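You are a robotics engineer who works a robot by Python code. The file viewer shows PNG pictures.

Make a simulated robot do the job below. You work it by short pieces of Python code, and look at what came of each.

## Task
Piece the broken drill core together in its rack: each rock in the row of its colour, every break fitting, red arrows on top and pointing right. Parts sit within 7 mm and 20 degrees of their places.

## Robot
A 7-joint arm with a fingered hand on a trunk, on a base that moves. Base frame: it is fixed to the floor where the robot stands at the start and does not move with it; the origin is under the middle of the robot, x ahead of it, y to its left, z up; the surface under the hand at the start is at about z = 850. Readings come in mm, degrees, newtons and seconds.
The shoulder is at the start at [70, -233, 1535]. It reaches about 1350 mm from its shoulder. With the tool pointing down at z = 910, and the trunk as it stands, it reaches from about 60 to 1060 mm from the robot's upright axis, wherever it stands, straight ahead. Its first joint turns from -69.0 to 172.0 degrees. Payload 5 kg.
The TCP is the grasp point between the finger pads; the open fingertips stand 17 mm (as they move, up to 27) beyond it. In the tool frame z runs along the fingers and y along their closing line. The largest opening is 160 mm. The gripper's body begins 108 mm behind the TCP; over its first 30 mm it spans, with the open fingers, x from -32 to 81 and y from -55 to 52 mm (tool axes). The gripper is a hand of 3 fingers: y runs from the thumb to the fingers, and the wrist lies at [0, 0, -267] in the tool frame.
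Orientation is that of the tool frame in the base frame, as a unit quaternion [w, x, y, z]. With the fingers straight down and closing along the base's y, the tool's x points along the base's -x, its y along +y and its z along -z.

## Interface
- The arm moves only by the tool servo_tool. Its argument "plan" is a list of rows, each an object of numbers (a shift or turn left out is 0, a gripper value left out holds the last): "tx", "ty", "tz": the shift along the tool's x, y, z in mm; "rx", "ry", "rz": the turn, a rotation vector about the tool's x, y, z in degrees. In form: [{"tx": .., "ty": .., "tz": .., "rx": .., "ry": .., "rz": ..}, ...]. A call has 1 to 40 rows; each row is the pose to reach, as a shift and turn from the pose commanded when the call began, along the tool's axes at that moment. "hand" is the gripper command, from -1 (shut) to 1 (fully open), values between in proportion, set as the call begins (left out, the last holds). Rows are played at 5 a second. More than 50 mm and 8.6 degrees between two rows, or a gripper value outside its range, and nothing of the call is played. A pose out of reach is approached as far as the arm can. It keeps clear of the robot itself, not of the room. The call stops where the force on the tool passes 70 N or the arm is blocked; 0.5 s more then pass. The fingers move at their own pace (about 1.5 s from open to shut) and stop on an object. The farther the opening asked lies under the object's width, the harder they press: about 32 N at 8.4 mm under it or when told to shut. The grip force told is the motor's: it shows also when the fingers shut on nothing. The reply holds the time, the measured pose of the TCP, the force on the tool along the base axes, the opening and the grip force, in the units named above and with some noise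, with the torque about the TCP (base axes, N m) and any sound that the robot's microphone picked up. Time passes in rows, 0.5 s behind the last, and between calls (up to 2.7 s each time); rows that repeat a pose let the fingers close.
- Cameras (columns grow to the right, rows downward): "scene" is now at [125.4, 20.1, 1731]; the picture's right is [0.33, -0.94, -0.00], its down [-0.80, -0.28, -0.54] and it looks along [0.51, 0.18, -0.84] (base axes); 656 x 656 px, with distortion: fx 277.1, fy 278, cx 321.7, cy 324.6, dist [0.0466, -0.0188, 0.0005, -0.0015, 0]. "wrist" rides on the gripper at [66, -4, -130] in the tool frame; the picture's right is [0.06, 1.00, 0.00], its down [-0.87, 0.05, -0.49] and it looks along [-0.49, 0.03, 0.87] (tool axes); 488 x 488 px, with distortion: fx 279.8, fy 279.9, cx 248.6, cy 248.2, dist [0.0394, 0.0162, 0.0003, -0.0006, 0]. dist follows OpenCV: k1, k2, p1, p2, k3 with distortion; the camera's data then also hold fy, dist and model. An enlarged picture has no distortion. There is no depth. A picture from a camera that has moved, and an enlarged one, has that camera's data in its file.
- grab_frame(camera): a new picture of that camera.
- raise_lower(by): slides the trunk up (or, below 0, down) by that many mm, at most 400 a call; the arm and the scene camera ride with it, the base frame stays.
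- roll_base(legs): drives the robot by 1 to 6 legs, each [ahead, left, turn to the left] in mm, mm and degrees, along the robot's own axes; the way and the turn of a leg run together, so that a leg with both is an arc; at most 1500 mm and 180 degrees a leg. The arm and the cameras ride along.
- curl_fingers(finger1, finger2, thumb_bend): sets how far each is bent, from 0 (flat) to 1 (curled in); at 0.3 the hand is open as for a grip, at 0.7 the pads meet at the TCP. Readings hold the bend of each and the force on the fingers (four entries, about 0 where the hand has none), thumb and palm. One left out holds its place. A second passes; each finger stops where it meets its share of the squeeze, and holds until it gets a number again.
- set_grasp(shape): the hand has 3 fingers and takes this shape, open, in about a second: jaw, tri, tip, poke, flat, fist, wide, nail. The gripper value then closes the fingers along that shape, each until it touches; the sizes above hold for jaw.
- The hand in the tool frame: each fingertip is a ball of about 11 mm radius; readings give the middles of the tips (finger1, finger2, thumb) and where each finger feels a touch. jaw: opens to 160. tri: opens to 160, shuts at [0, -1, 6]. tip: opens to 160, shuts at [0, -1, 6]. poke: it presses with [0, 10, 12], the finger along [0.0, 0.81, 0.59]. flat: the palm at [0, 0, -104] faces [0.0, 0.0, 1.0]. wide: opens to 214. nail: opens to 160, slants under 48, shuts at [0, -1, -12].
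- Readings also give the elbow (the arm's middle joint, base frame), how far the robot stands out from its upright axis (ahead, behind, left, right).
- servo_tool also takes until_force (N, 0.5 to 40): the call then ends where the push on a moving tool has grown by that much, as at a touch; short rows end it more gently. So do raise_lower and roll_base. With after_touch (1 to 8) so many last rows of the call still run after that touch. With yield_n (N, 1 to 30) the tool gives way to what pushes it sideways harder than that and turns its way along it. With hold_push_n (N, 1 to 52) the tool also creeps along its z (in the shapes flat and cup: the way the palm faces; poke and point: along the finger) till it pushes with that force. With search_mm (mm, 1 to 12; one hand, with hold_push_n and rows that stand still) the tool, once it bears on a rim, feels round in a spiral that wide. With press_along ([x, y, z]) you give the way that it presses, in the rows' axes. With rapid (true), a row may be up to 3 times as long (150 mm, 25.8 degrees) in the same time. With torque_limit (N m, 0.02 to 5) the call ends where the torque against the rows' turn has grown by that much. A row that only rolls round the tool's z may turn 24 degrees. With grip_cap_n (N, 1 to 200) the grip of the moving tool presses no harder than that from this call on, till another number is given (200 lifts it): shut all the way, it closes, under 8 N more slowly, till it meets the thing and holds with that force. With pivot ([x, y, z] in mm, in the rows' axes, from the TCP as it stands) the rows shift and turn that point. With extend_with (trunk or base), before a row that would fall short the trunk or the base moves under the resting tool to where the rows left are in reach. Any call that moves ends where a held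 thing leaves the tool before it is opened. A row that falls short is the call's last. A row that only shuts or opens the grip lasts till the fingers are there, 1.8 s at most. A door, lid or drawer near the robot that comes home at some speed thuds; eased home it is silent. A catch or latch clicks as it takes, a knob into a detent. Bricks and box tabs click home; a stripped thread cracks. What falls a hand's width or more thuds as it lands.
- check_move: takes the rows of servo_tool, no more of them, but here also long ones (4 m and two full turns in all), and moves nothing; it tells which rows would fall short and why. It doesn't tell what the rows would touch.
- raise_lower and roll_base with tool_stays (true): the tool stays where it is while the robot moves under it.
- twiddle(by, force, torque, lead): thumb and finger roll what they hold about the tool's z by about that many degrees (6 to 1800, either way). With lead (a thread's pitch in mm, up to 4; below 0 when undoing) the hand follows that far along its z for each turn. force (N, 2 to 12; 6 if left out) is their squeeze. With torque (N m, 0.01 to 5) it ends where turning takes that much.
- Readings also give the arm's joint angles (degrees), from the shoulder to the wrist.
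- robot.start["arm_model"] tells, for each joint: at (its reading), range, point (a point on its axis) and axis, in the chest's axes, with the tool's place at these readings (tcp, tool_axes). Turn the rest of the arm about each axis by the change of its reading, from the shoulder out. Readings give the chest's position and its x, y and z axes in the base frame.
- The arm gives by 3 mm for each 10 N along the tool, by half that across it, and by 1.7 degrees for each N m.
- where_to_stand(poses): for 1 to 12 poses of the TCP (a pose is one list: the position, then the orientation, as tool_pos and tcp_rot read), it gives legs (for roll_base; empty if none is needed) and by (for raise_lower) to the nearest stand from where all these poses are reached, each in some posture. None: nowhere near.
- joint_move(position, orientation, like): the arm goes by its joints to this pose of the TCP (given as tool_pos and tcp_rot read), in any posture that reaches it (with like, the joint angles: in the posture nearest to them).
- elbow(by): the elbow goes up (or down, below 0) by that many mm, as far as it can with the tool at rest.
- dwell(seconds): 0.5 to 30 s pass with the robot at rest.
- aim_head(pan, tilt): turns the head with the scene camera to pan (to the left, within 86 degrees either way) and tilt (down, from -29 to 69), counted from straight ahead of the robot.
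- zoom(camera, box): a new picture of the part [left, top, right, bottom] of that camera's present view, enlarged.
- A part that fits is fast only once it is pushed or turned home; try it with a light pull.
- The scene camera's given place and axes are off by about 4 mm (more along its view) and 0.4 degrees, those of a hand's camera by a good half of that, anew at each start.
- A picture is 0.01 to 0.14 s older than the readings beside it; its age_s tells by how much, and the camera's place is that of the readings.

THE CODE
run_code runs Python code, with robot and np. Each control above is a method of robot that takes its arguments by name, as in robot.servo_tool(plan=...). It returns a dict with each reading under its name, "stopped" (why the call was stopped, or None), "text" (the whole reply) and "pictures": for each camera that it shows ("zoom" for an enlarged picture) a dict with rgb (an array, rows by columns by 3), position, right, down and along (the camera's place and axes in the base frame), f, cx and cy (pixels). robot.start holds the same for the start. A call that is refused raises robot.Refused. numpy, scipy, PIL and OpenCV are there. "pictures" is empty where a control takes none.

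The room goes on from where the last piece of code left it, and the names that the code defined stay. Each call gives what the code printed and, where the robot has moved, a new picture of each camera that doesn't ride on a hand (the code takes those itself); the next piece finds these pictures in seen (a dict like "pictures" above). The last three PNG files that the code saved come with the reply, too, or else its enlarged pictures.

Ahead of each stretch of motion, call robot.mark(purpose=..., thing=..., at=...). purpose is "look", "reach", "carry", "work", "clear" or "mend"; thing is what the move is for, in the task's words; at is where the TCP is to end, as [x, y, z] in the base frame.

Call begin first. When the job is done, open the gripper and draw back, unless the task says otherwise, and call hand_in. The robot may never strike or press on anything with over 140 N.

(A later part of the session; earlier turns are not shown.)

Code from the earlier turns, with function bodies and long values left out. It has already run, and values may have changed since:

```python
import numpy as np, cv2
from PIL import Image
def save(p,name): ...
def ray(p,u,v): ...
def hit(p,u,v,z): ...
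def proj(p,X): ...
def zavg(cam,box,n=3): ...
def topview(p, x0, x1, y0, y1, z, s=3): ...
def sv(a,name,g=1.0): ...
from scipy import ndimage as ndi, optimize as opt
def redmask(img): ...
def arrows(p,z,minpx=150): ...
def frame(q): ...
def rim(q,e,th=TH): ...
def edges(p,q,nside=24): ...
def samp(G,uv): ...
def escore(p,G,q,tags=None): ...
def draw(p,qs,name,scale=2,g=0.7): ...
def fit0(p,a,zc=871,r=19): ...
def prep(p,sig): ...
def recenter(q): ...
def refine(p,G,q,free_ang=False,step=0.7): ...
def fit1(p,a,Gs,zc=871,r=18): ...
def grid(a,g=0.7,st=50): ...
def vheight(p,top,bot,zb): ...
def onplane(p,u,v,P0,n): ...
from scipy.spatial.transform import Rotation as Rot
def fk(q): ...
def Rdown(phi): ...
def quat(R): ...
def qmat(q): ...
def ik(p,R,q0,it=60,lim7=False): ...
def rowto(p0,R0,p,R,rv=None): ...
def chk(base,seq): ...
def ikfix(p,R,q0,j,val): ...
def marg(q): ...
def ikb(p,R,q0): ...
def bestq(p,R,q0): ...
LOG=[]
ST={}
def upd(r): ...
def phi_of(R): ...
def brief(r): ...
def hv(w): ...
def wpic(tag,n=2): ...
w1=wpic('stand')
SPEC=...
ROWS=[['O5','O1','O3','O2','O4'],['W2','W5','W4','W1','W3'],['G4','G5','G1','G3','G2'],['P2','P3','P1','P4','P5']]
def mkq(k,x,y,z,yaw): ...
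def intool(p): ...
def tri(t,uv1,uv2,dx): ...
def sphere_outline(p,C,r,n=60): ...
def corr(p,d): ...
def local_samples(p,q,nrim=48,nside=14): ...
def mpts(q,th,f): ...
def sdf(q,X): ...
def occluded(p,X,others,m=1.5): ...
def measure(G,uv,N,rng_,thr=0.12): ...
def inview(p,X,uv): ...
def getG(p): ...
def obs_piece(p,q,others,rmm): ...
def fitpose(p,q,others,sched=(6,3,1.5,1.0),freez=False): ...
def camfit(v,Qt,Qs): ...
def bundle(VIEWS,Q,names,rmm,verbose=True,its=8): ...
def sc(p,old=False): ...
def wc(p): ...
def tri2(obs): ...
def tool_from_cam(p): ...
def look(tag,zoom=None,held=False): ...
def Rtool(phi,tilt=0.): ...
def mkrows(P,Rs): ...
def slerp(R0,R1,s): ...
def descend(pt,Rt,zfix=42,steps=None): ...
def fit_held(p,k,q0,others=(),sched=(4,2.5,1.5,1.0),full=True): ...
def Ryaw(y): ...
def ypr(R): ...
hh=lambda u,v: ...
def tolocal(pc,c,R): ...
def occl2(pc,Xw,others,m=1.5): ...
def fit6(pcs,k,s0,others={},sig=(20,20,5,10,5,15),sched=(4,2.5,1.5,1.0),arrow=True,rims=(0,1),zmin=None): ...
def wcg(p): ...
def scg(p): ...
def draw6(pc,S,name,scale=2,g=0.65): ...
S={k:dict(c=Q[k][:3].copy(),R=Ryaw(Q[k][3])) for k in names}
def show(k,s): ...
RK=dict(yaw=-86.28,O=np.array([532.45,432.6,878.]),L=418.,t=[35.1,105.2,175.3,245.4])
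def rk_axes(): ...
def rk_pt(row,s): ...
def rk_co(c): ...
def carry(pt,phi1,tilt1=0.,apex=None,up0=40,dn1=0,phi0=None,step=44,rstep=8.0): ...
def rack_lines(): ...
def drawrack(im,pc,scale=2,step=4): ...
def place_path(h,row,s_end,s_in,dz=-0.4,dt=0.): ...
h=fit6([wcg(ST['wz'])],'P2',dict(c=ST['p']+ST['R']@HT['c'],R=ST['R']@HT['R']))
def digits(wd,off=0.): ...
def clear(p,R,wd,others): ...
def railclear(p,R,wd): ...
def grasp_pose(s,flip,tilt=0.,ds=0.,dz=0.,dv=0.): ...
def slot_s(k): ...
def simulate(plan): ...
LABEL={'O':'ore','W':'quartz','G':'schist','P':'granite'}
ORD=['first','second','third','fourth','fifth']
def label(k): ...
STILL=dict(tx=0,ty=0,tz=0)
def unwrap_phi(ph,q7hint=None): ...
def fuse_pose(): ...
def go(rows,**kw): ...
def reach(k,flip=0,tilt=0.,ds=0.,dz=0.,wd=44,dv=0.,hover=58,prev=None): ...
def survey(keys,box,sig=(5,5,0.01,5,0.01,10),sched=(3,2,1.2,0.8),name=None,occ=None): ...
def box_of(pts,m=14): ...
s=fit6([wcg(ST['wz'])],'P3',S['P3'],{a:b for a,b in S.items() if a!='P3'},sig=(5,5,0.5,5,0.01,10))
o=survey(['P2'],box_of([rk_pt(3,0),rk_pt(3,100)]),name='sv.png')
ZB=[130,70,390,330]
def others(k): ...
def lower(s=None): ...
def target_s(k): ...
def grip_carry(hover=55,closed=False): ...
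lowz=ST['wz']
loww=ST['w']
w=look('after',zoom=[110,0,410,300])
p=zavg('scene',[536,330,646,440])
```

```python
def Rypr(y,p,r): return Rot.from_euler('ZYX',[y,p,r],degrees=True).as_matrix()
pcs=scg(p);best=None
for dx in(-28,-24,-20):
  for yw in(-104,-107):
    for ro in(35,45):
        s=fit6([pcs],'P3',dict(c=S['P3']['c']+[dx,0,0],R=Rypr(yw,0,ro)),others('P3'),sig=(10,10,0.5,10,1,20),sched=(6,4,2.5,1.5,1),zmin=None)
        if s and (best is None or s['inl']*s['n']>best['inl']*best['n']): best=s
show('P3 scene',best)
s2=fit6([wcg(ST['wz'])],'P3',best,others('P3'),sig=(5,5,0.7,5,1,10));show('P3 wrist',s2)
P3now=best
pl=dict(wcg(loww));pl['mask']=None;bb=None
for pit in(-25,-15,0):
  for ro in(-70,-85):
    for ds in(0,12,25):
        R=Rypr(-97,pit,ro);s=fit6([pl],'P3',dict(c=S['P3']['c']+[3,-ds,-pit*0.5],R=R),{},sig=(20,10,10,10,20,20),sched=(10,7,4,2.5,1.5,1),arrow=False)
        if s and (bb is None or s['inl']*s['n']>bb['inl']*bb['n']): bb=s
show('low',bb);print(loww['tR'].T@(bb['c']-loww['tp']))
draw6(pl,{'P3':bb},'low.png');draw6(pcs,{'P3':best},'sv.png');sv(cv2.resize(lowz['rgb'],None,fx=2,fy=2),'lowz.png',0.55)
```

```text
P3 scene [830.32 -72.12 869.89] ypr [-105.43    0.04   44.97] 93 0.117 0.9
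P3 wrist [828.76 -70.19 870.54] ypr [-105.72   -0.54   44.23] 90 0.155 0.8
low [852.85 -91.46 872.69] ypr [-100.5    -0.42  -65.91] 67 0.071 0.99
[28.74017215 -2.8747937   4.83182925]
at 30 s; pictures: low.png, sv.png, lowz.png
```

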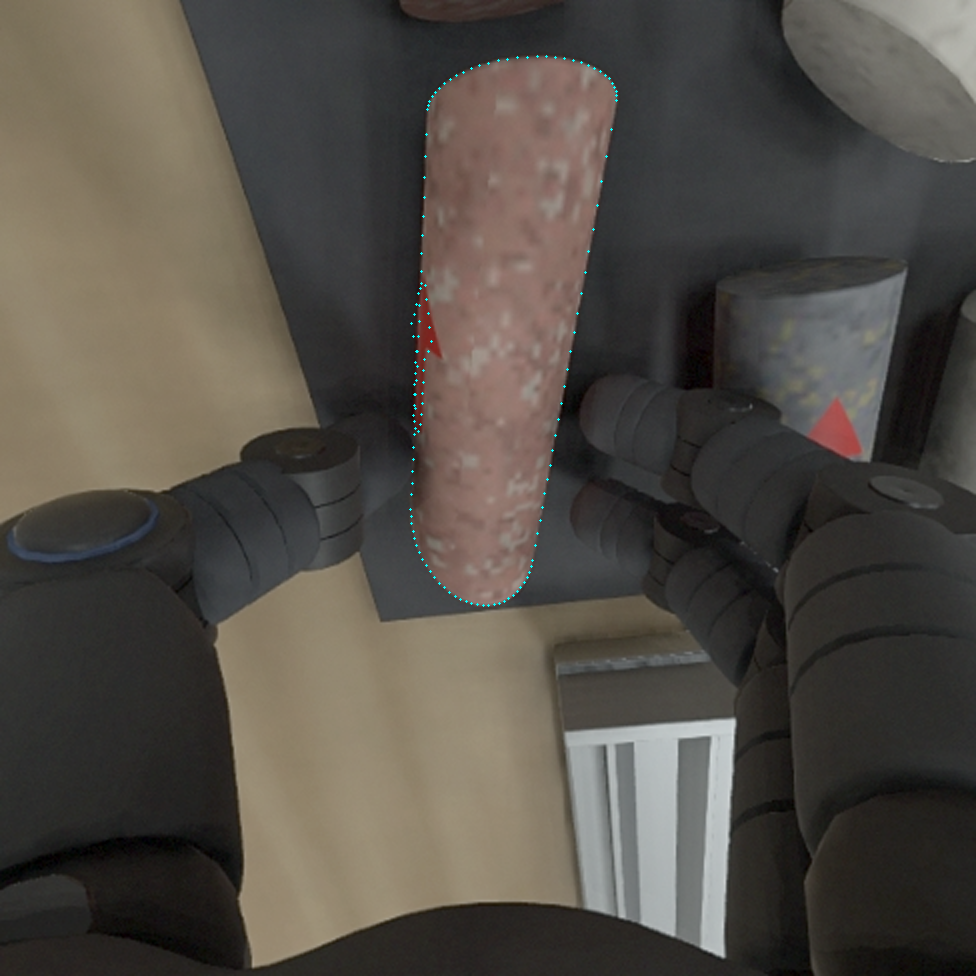

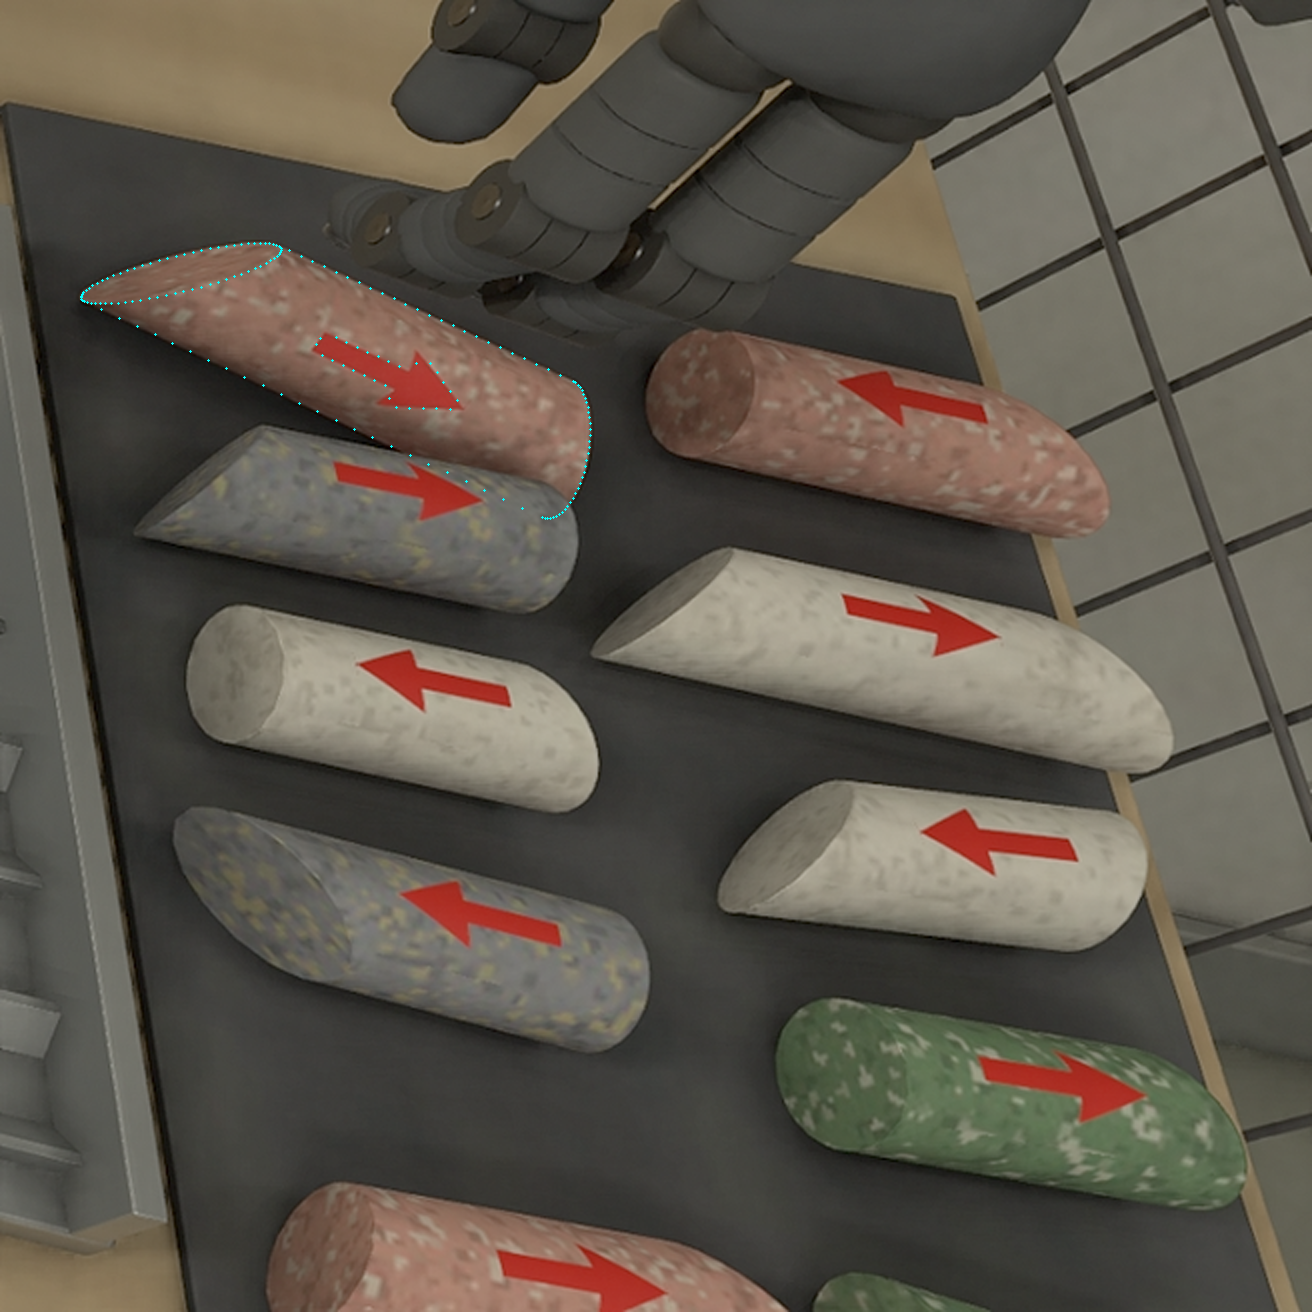

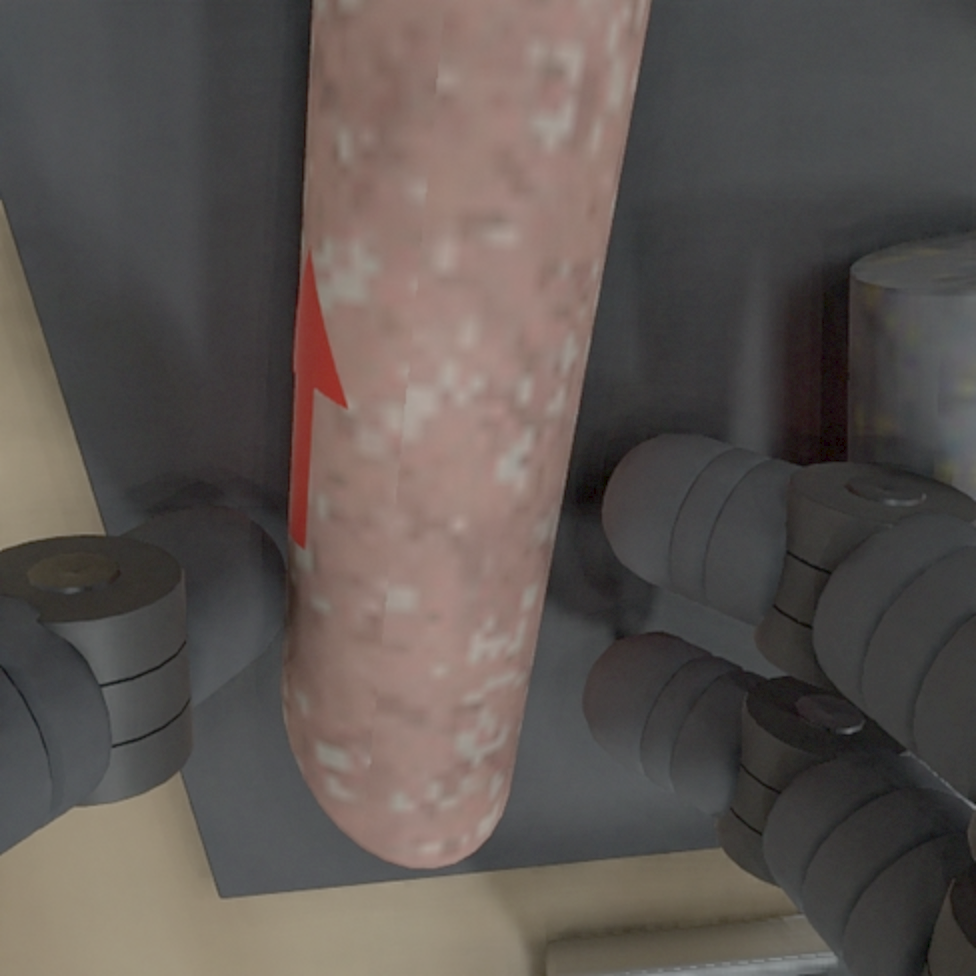

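```python
S['P3']=dict(c=(P3now['c']+s2['c'])/2*[1,1,0]+[0,0,871],R=Rypr(-105.55,0,44.6))
hz=zavg('scene',[562,300,612,350]);sv(cv2.resize(hz['rgb'],None,fx=2,fy=2,interpolation=cv2.INTER_CUBIC),'hand.png',0.5)
hw=robot.zoom(camera='wrist',box=[120,130,400,410])['pictures']['zoom'];sv(cv2.resize(hw['rgb'],None,fx=2,fy=2,interpolation=cv2.INTER_CUBIC),'wz.png',0.5)
print(ST['r']['fingertips'])
```

```text
[[14.5, 21.5, 6.7], [-15.2, 21.8, 5.4], [-0.5, -24.1, 5.0]]
at 30 s; pictures: hand.png, wz.png
```

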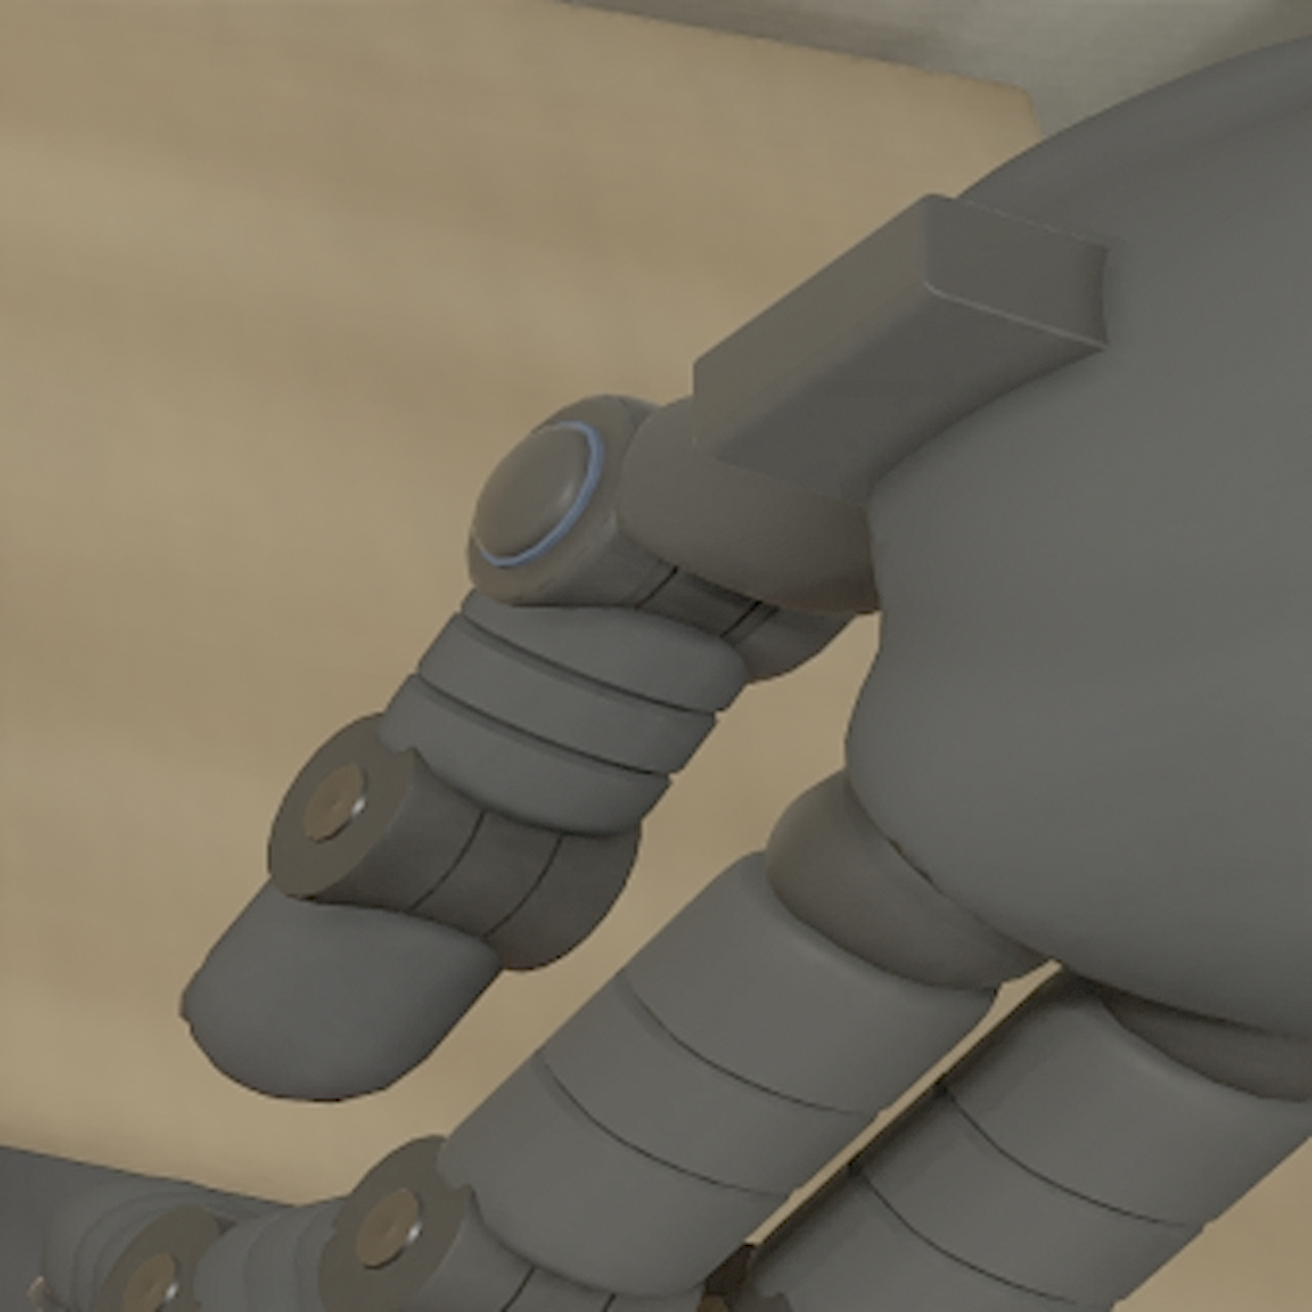

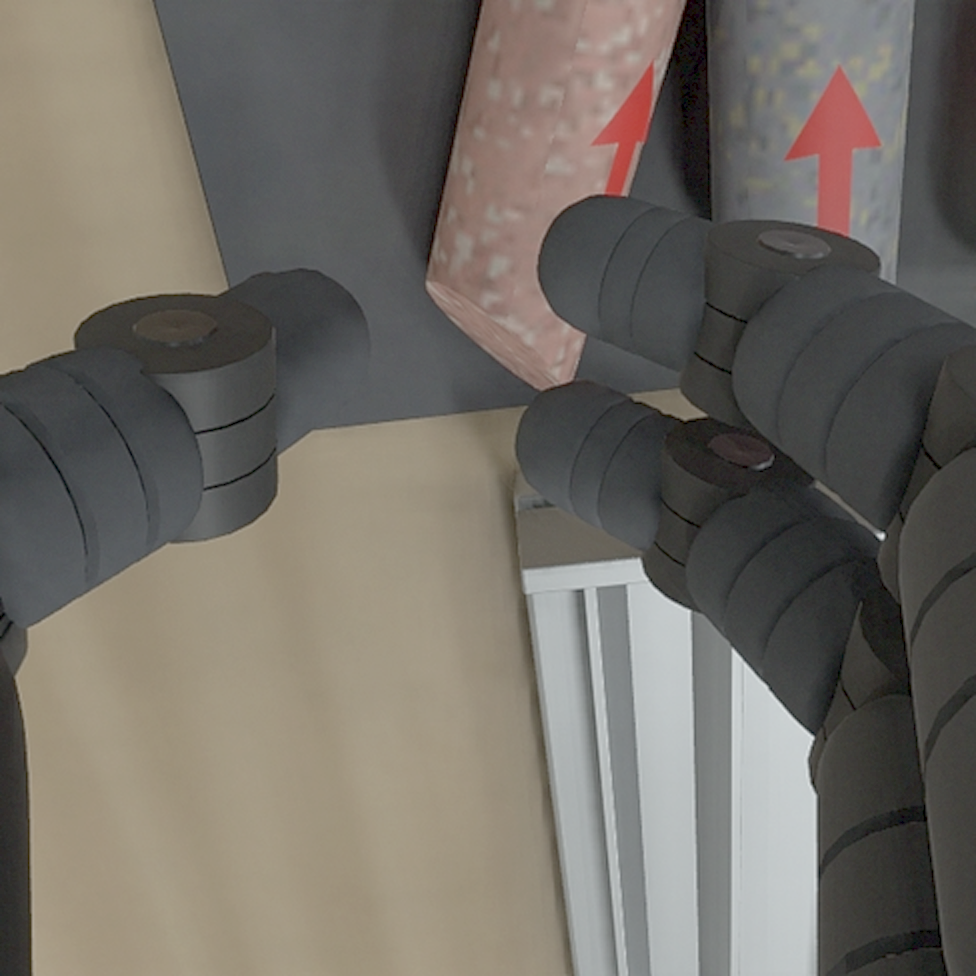

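```python
ws=tolocal(wc(hw),ST['p'],ST['R']);ss=tolocal(sc(hz),ST['p'],ST['R'])
def f(x):
    yf,zf,hf,yt,zt,ht=x[:6];d=x[6:9]
    return np.r_[proj(ws,[15+hf,yf,zf])[0]-hh(794,243),proj(ws,[-15+hf,yf,zf])[0]-hh(741,451),proj(ws,[ht,yt,zt])[0]-hh(175,327),
       (proj(ss,np.array([-15-hf,yf,zf])+d)[0]-hh(150,1287))/2,(proj(ss,np.array([-ht,yt,zt])+d)[0]-hh(334,803))/2,d/0.8]
r=opt.least_squares(f,[40,-12,11,-35,-18,14,0,0,0]);print(r.x.round(1),r.fun.round(1))
yf,zf,hf,yt,zt,ht=r.x[:6]
print('finger disc',[onplane(ws,*hh(*uv),np.array([15+hf-1,0,0]),np.array([1,0,0])).round(1) for uv in[(708,238),(880,268)]])
print('thumb disc',[onplane(ws,*hh(*uv),np.array([ht-1,0,0]),np.array([1,0,0])).round(1) for uv in[(75,335),(274,335)]])
t=tolocal(wc(w1),*tool_from_cam(w1))
print('open 45: finger',onplane(t,*hh(738,403),np.array([15+hf,0,0]),np.array([1,0,0])).round(1),onplane(t,*hh(706,522),np.array([-15+hf,0,0]),np.array([1,0,0])).round(1),'thumb',onplane(t,*hh(297,446),np.array([ht,0,0]),np.array([1,0,0])).round(1))
```

```text
[ 41.3 -12.1  11.5 -34.9 -17.1  12.5   0.7   0.5  -0.1] [-0.4  0.8  0.7 -0.6 -0.  -0.1 -0.4 -0.5  0.1  0.   0.9  0.6 -0.1]
finger disc [array([25.5, 31.6, -8.6]), array([ 25.5,  51.2, -15.8])]
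thumb disc [array([ 11.5, -46.7, -19. ]), array([ 11.5, -22.8, -15.6])]
open 45: finger [ 26.5  50.8 -12.4] [ -3.5  51.1 -13.3] thumb [ 12.5 -44.2 -17.9]
at 30 s; pictures: none, as the robot has not moved
```

```python
def digits(wd):
    t=np.linspace(0,1,8)[:,None];out=[]
    yf=wd/2+10.3;af=np.radians(43.6+(45-wd)*0.16);yt=-(wd/2+11.9);at=np.radians(23.7+(45-wd)*0.11)
    for x in(15,-15):
        a=np.array([x,yf,6.3]);b=a+26.6*np.array([0,np.sin(af),-np.cos(af)]);c=b+[0,6,-42];out.append((np.vstack([a+(b-a)*t,b+(c-b)*t]),11.0))
    a=np.array([0,yt,4.7]);b=a+24.6*np.array([0,-np.sin(at),-np.cos(at)]);c=b+[0,-18,-37];out.append((np.vstack([a+(b-a)*t,b+(c-b)*t]),11.5))
    return out
def unwrap_phi(ph): return (ph+330)%360-330
yaw=ypr(S['P3']['R'])[0];lat=Ryaw(yaw)[:,1];axs=Ryaw(yaw)[:,0];Rm=Rtool(yaw+180)
THB=np.array([0,-34.2,4.8])
b0=np.radians(-15);thumb0=S['P3']['c']+lat*29*np.sin(b0)+[0,0,29*np.cos(b0)]
pm=thumb0-Rm@THB;print(pm,lat,Rm[:,1])
f0=unwrap_phi(phi_of(ST['R']));f1=unwrap_phi(yaw+180);n=25
u=np.arange(1,n+1)/n;w_=np.ones(n);w_[0]=.5;w_[-1]=.4;w_[-2]=.8;fr=np.cumsum(w_)/w_.sum();sm=u*u*(3-2*u)
pt=pm+[0,0,22];P=[ST['p']+(pt-ST['p'])*[a,a,a**3] for a in sm];E0=Rdown(f0).T@ST['R'];Rs=[Rdown(f0+(f1-f0)*a)@slerp(E0,np.eye(3),a) for a in fr]
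robot.mark(purpose='mend',thing='second granite piece',at=pm.round(1).tolist())
r=go(mkrows(P,Rs),hand=hv(44.5))
w=look('P3mend',zoom=ZB)
s=fit6([wcg(ST['w'])],'P3',S['P3'],others('P3'),sig=(5,5,0.5,5,0.5,10));show('P3',s);print(ST['p'].round(1),r['fingertips'])
draw6(wc(w),{**S,'P3':s},'w.png')
```

```text
[855.25679153 -78.30945737 903.81184896] [ 0.96339688 -0.2680792   0.        ] [ 0.96339688 -0.2680792   0.        ]
t 35.1 pos [855.5, -78.2, 926.1] phi 74.89 z [ 0.0008 -0.0044] F [0.1, -0.5, 0.3] w 44.1 g 0.1 q [73.4, 56.5, -93.7, 70.2, -70.2, -3.3, 118.5] stop None
P3 [828.6  -69.35 871.05] ypr [-105.65    0.18   44.27] 77 0.122 0.9
[855.  -78.5 924.9] [[15.4, 33.7, 6.8], [-14.3, 33.4, 5.0], [-0.5, -34.2, 5.0]]
at 35 s; pictures: scene, w.png
```

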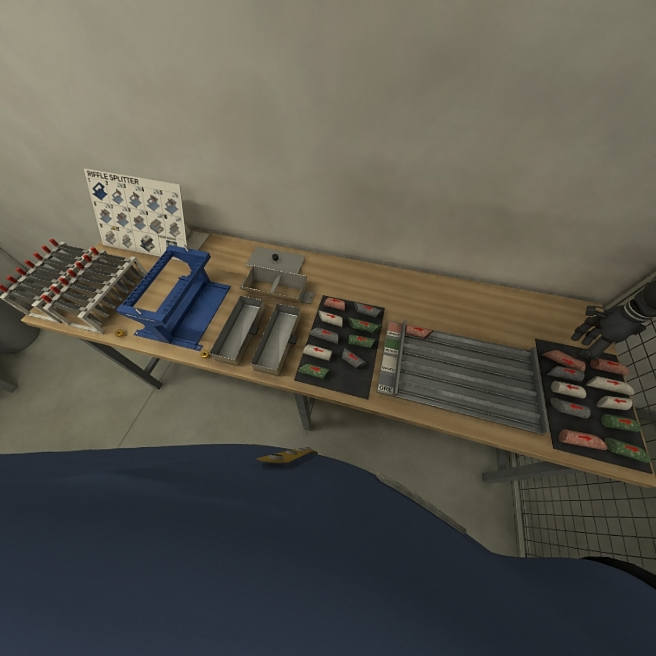

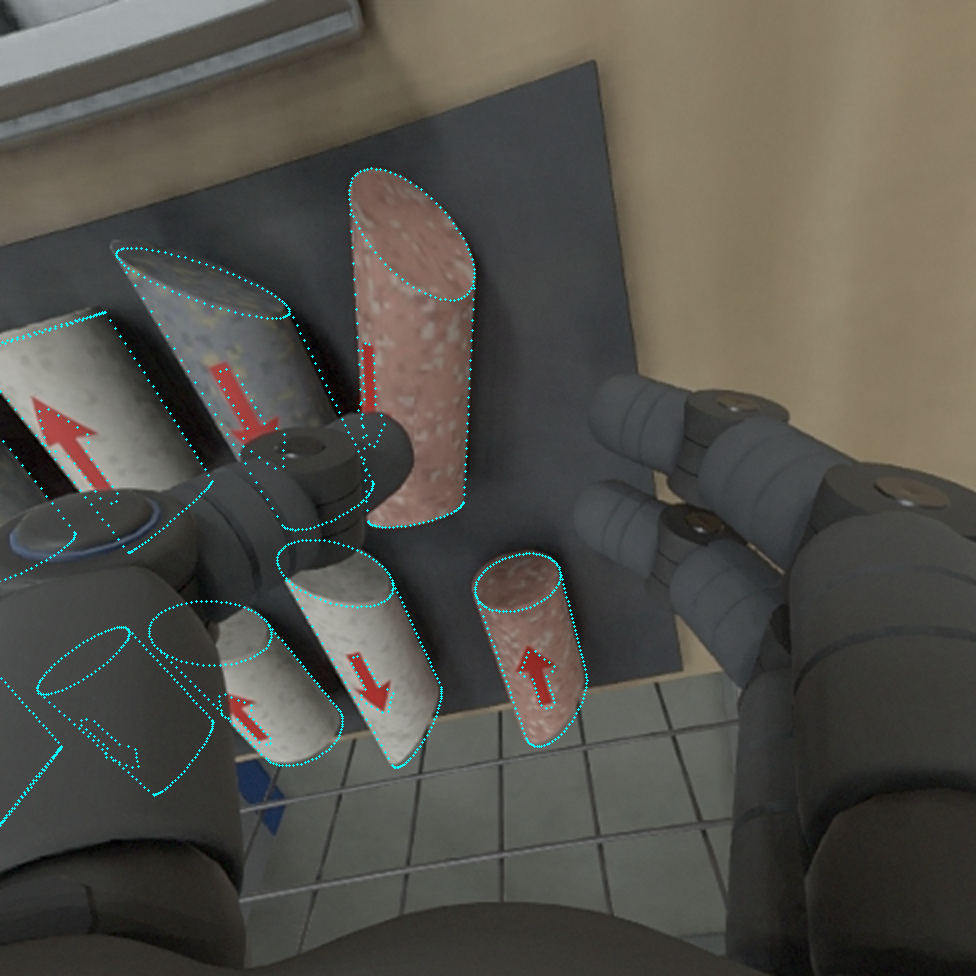

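```python
S['P3']=dict(c=s['c']*[1,1,0]+[0,0,871.1],R=s['R'])
thumb0=S['P3']['c']+lat*29*np.sin(b0)+[0,0,29*np.cos(b0)];pm=thumb0-Rm@THB
P=[np.r_[pm[:2],pm[2]+d] for d in(16,11,7,4,2,0.5,-1,-2.5,-4)]
r=upd(robot.servo_tool(plan=mkrows(P,[Rm]*len(P)),until_force=2.5));brief(r);print(r.get('touch'),r['finger forces'],r['fingertips'])
w=look('P3touch',zoom=ZB)
s=fit6([wcg(ST['w'])],'P3',S['P3'],others('P3'),sig=(5,5,0.5,5,0.5,10));show('P3',s);print(ST['p'].round(1),pm.round(1))
draw6(wc(w),{'P3':s},'w.png')
```

```text
t 37.4 pos [854.7, -75.8, 904.8] phi 74.47 z [0.0024 0.0068] F [-1.4, 0.2, 0.8] w 44.5 g 0.1 q [71.6, 55.8, -93.4, 68.8, -68.5, -2.9, 118.1] stop stopped in row 9: the force on the tool changed by as much as was asked; the commanded pose now lies on the row's line, as far along as the tool got
[None, None, [-0.4, -31.5, 14.4]] [0.0, 0.0, 0.0, 0.2, 1.3, 0.0] [[15.4, 33.7, 6.8], [-14.3, 33.4, 5.0], [-0.5, -34.2, 5.0]]
P3 [829.28 -69.65 871.34] ypr [-105.6     0.13   44.2 ] 75 0.11 0.87
[855.5 -76.8 903.5] [854.3 -76.5 903.9]
at 37 s; pictures: scene, w.png
```

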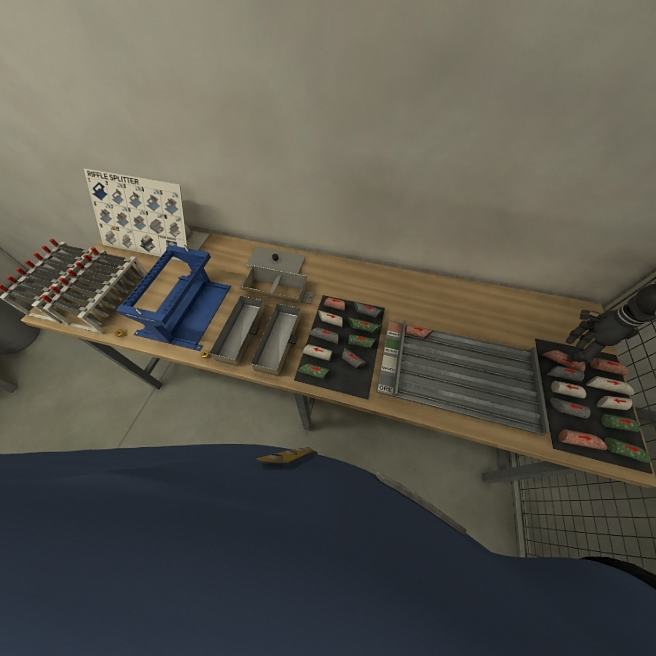

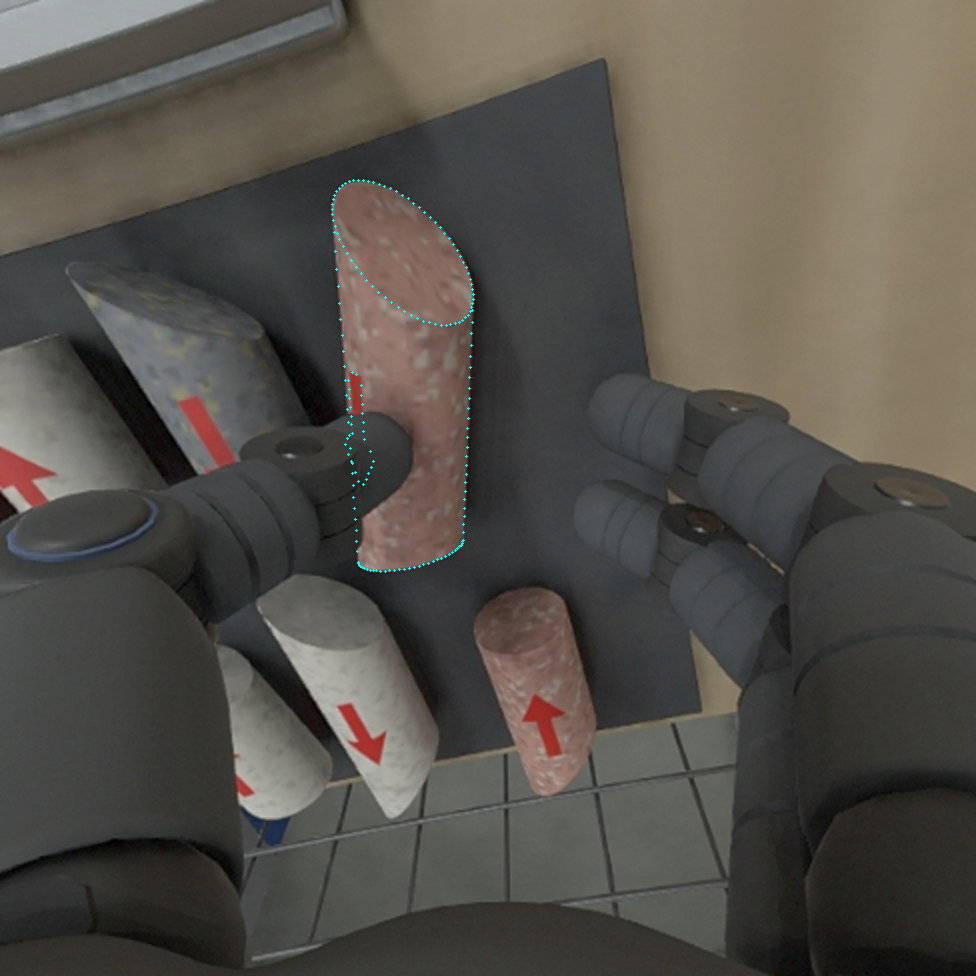

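```python
rows=[dict(ty=float(y)) for y in(0.5,2,5,8.5,12,15.5,19,22.5,25.5,27.5,28.5)]
r=upd(robot.servo_tool(plan=rows,hold_push_n=3.5));brief(r);print(r.get('touch'),r['finger forces'],r['fingertips'])
w=look('P3rolled',zoom=ZB);best=None
for ro in(-10,0,10,20,30):
    s0=dict(c=S['P3']['c']+lat*np.radians(44.3-ro)*18,R=Rypr(yaw,0,ro))
    s=fit6([wcg(ST['w'])],'P3',s0,others('P3'),sig=(5,5,0.5,5,0.5,10))
    if s and (best is None or s['inl']*s['n']>best['inl']*best['n']): best=s
show('P3',best);print(ST['p'].round(1))
draw6(wc(w),{'P3':best},'w.png')
```

```text
t 40.1 pos [884.2, -83.6, 907.4] phi 74.56 z [0.0008 0.0056] F [-0.7, -2.1, 4.6] w 43.9 g 0.1 q [72.4, 52.8, -93.3, 62.5, -69.4, -1.4, 115.0] stop None
[None, None, [-5.0, -38.3, 19.0]] [0.0, 0.1, 0.0, 0.0, 4.4, 0.0] [[15.4, 33.7, 6.8], [-14.3, 33.4, 5.0], [-0.5, -34.2, 5.0]]
P3 [845.02 -74.6  871.44] ypr [-105.57    0.04   -5.34] 75 0.074 0.83
[884.1 -84.4 907.9]
at 40 s; pictures: scene, w.png
```

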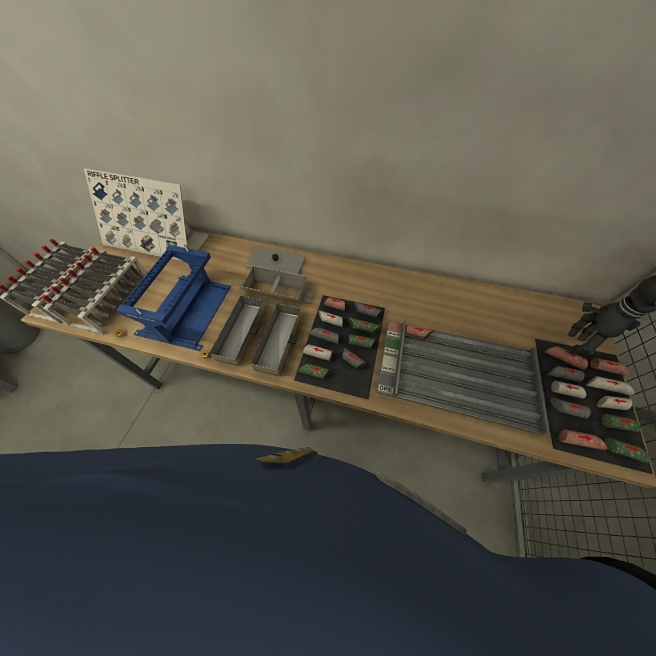

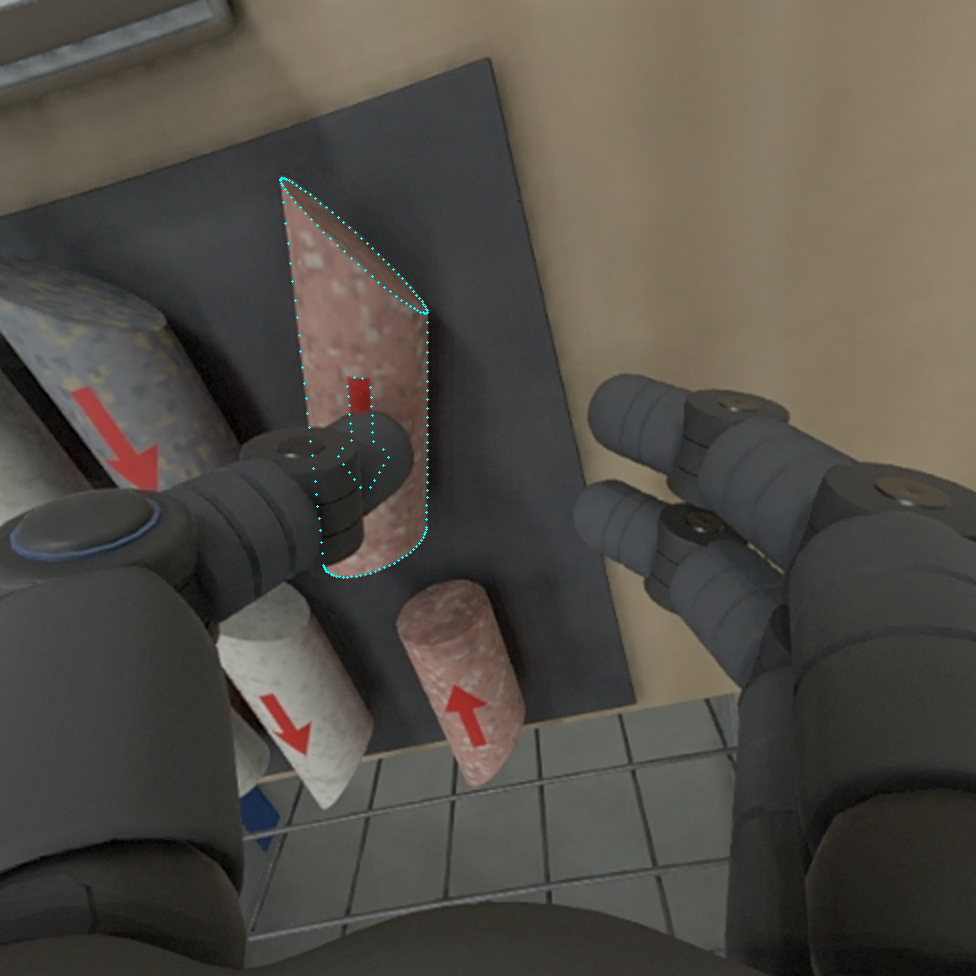

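```python
def digits(wd):
    t=np.linspace(0,1,8)[:,None];out=[]
    yf=wd/2+10.3;af=np.radians(43.6+(45-wd)*0.16);yt=-(wd/2+11.9);at=np.radians(23.7+(45-wd)*0.11)
    for x in(15,-15):
        a=np.array([x,yf,6.3]);d=np.array([0,np.sin(af),-np.cos(af)]);b=a+26.6*d;c=b+[0,6,-42];n=np.array([0,np.cos(af),np.sin(af)])
        out.append((np.vstack([a+(b-a)*t,b+(c-b)*t]),11.0,np.array([a-11.2*d*u+10.3*n+[e,0,0] for e in(-5,5) for u in(1,.5,0)])))
    a=np.array([0,yt,4.7]);d=np.array([0,-np.sin(at),-np.cos(at)]);b=a+24.6*d;c=b+[0,-18,-37];n=np.array([0,-np.cos(at),np.sin(at)])
    out.append((np.vstack([a+(b-a)*t,b+(c-b)*t]),11.3,np.array([a-11.2*d*u+10.8*n+[e,0,0] for e in(-5,5) for u in(1,.5,0)])))
    return out
def clear(p,R,wd,oth,sweep=(0,4,8,12,16)):
    res=[]
    for X,rad,Nl in digits(wd):
        up=np.array([[0,0,z] for z in sweep]);Xw=((X@R.T+p)[None]+up[:,None]).reshape(-1,3);Nw=((Nl@R.T+p)[None]+up[:,None]).reshape(-1,3);best=(99,'')
        for k,s in oth.items():
            if np.linalg.norm(s['c']-p)<160:
                q=mkq(k,0,0,0,0);d=min(sdf(q,(Xw-s['c'])@s['R']).min()-rad,sdf(q,(Nw-s['c'])@s['R']).min())
                if d<best[0]: best=(round(float(d),1),k)
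        res.append(best)
    return min(res[:2]),res[2]
def floorclear(p,R,wd,z0): return round(float(min((Nl@R.T+p)[:,2].min() for X,rad,Nl in digits(wd))-z0),1)
def railclear(p,R,wd):
    out=[]
    for X,rad,Nl in digits(wd):
        c=rk_co(X[0]@R.T+p);dv=np.abs(c[1]-np.array(RK['t'])).min();out.append(round(float(min(np.hypot(dv-19.7,c[2]+878-867.7),np.hypot(dv-18,c[2]+878-869))-rad),1))
    return min(out[:2]),out[2],floorclear(p,R,wd,860)
S['P3']=dict(c=(best['c']-lat*1.6)*[1,1,0]+[0,0,871.2],R=Ryaw(-105.57))
o=fit6([wcg(ST['w'])],'O4',S['O4'],others('O4'),sig=(5,5,0.5,5,0.01,10));show('O4',o)
So={**others('P3'),'O4':o}
for tilt,ds,dz,wd,dv in[(0,-6,0,44,0),(2,-8,0.5,44,0.5),(3,-10,0.5,44,0.5)]:
    p_,R_=grasp_pose(S['P3'],1,tilt,ds,dz,dv);print(tilt,ds,clear(p_,R_,wd,So),clear(p_,R_,wd,{'P3':S['P3']}),floorclear(p_,R_,wd,853.2))
ST['G']=G_=dict(k='P3',flip=1,tilt=1.5,ds=-8,dz=0.3,wd=44,dv=0.3)
p_,R_=grasp_pose(S['P3'],1,1.5,-8,0,0.3);ph=p_+[0,0,42];p0=ST['p']
P=[p0-lat*1.5,p0-lat*3,p0-lat*3.3+[0,0,2],p0-lat*4+[0,0,8]];a=P[-1]
P+=[np.r_[a[:2]+(ph-a)[:2]*f_,z] for f_,z in((0.2,a[2]+5),(0.55,a[2]+6),(0.88,ph[2]+1),(1,ph[2]))]
Rs=[ST['R']]*4+[slerp(ST['R'],R_,f_) for f_ in(.25,.6,.9,1)]
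robot.mark(purpose='mend',thing='second granite piece',at=p_.round(1).tolist())
r=go(mkrows(P,Rs))
w=look('P3b',zoom=ZB)
s=fit6([wcg(ST['wz'])],'P3',S['P3'],others('P3'),sig=(5,5,0.5,5,0.5,10));show('P3',s);print(ST['p'].round(1))
draw6(wc(w),{**S,'P3':s},'w.png')
```

```text
O4 [779.52 -64.26 871.28] ypr [-84.68  -0.    -0.81] 51 0.168 0.9
0 -6 ((44.7, 'P5'), (2.3, 'O4')) ((4.0, 'P3'), (3.9, 'P3')) 2.0
2 -8 ((45.9, 'P5'), (4.4, 'O4')) ((4.5, 'P3'), (3.4, 'P3')) 1.3
3 -10 ((47.2, 'P5'), (5.5, 'O4')) ((4.5, 'P3'), (3.5, 'P3')) 0.8
t 42.2 pos [845.6, -65.9, 917.5] phi 74.47 z [-0.0192  0.0055] F [-0.7, 0.9, 0.4] w 44.2 g 0.0 q [71.7, 56.4, -92.0, 71.1, -71.2, -3.8, 119.6] stop None
P3 [843.65 -73.9  871.36] ypr [-105.56   -0.1    -0.06] 75 0.083 0.93
[845.6 -66.7 916.8]
at 42 s; pictures: scene, w.png
```

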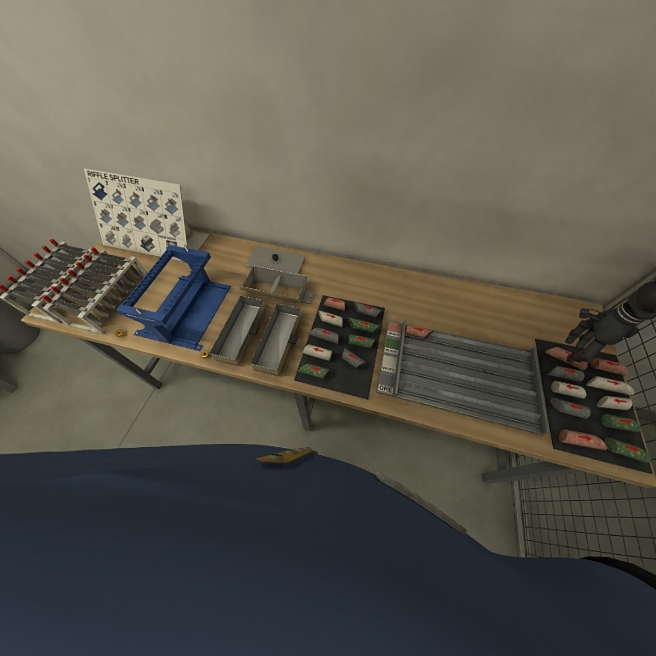

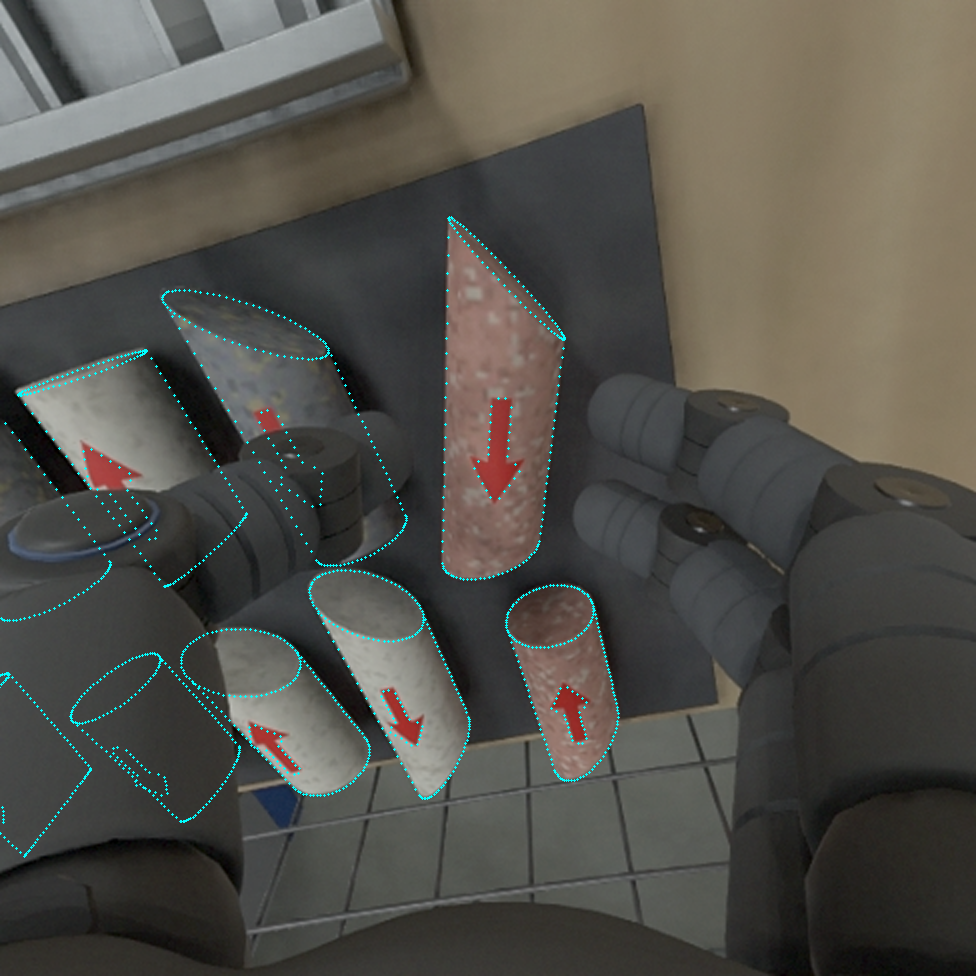

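```python
def lower(s=None):
    G_=ST['G'];k=G_['k']
    if s is None: s=fit6([wcg(ST['wz'])],k,S[k],others(k),sig=(5,5,0.5,5,0.01,10))
    show('map '+k,S[k]);show('seen '+k,s)
    assert np.linalg.norm(s['c']-S[k]['c'])<3 and s['inl']>0.75 and abs(ypr(s['R'])[2])<4,'piece not as expected'
    t=dict(c=s['c'],R=Ryaw(ypr(s['R'])[0]))
    p,R=grasp_pose(t,G_['flip'],G_['tilt'],G_['ds'],G_['dz'],G_['dv'])
    p0,R0=ST['p'],ST['R'];H=p0[2]-p[2];n=int(np.ceil(H/4.9));zs=np.r_[np.linspace(0,H-1.5,n+1)[1:],H]
    cs=np.minimum(1,zs/max(H-28,8));P=[np.r_[p0[:2]+(p-p0)[:2]*c,p0[2]-z] for z,c in zip(zs,cs)];Rs=[slerp(R0,R,c) for c in cs]
    r=upd(robot.servo_tool(plan=mkrows(P,Rs),until_force=3));brief(r)
    w=look(k+'low',zoom=ZB);z=dict(wcg(ST['wz']));z['mask']=None
    s2=fit6([z],k,t,{},sig=(5,5,0.7,5,0.01,10));ST['low']=s2
    got=ST['R'].T@(s2['c']-ST['p']);want=R.T@(t['c']-p)
    print('in tool',got.round(2),'want',want.round(2),'roll',ypr(s2['R'])[2].round(1),'inl',round(s2['inl'],2),'fingerF',r['finger forces'],r.get('touch'))
    draw6(wc(w),{**S,k:s2},'low.png')
    assert not r['stopped'] and s2['inl']>0.8 and s2['n']>55 and np.abs(got-want).max()<2.2 and abs(ypr(s2['R'])[2])<4,'not ready to close'
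    return r
S['P3']=dict(c=s['c']*[1,1,0]+[0,0,871.2],R=Ryaw(ypr(s['R'])[0]));ST['G']['dz']=0.8
robot.mark(purpose='reach',thing='second granite piece',at=p_.round(1).tolist())
r=lower(s)
```

```text
map P3 [843.65 -73.9  871.2 ] ypr [-105.56    0.      0.  ] None 0 0
seen P3 [843.65 -73.9  871.36] ypr [-105.56   -0.1    -0.06] 75 0.083 0.93
t 44.2 pos [846.6, -66.1, 878.9] phi 74.48 z [-0.0308  0.0042] F [0.7, -1.0, -0.2] w 44.2 g 0.0 q [69.2, 54.3, -92.2, 67.3, -69.0, -3.6, 117.9] stop None
in tool [-7.08 -0.86  6.3 ] want [-8.   -0.98  6.3 ] roll -0.1 inl 0.88 fingerF [0.0, 0.1, 0.0, 0.0, 0.0, 0.0] None
at 44 s; pictures: scene, low.png
```

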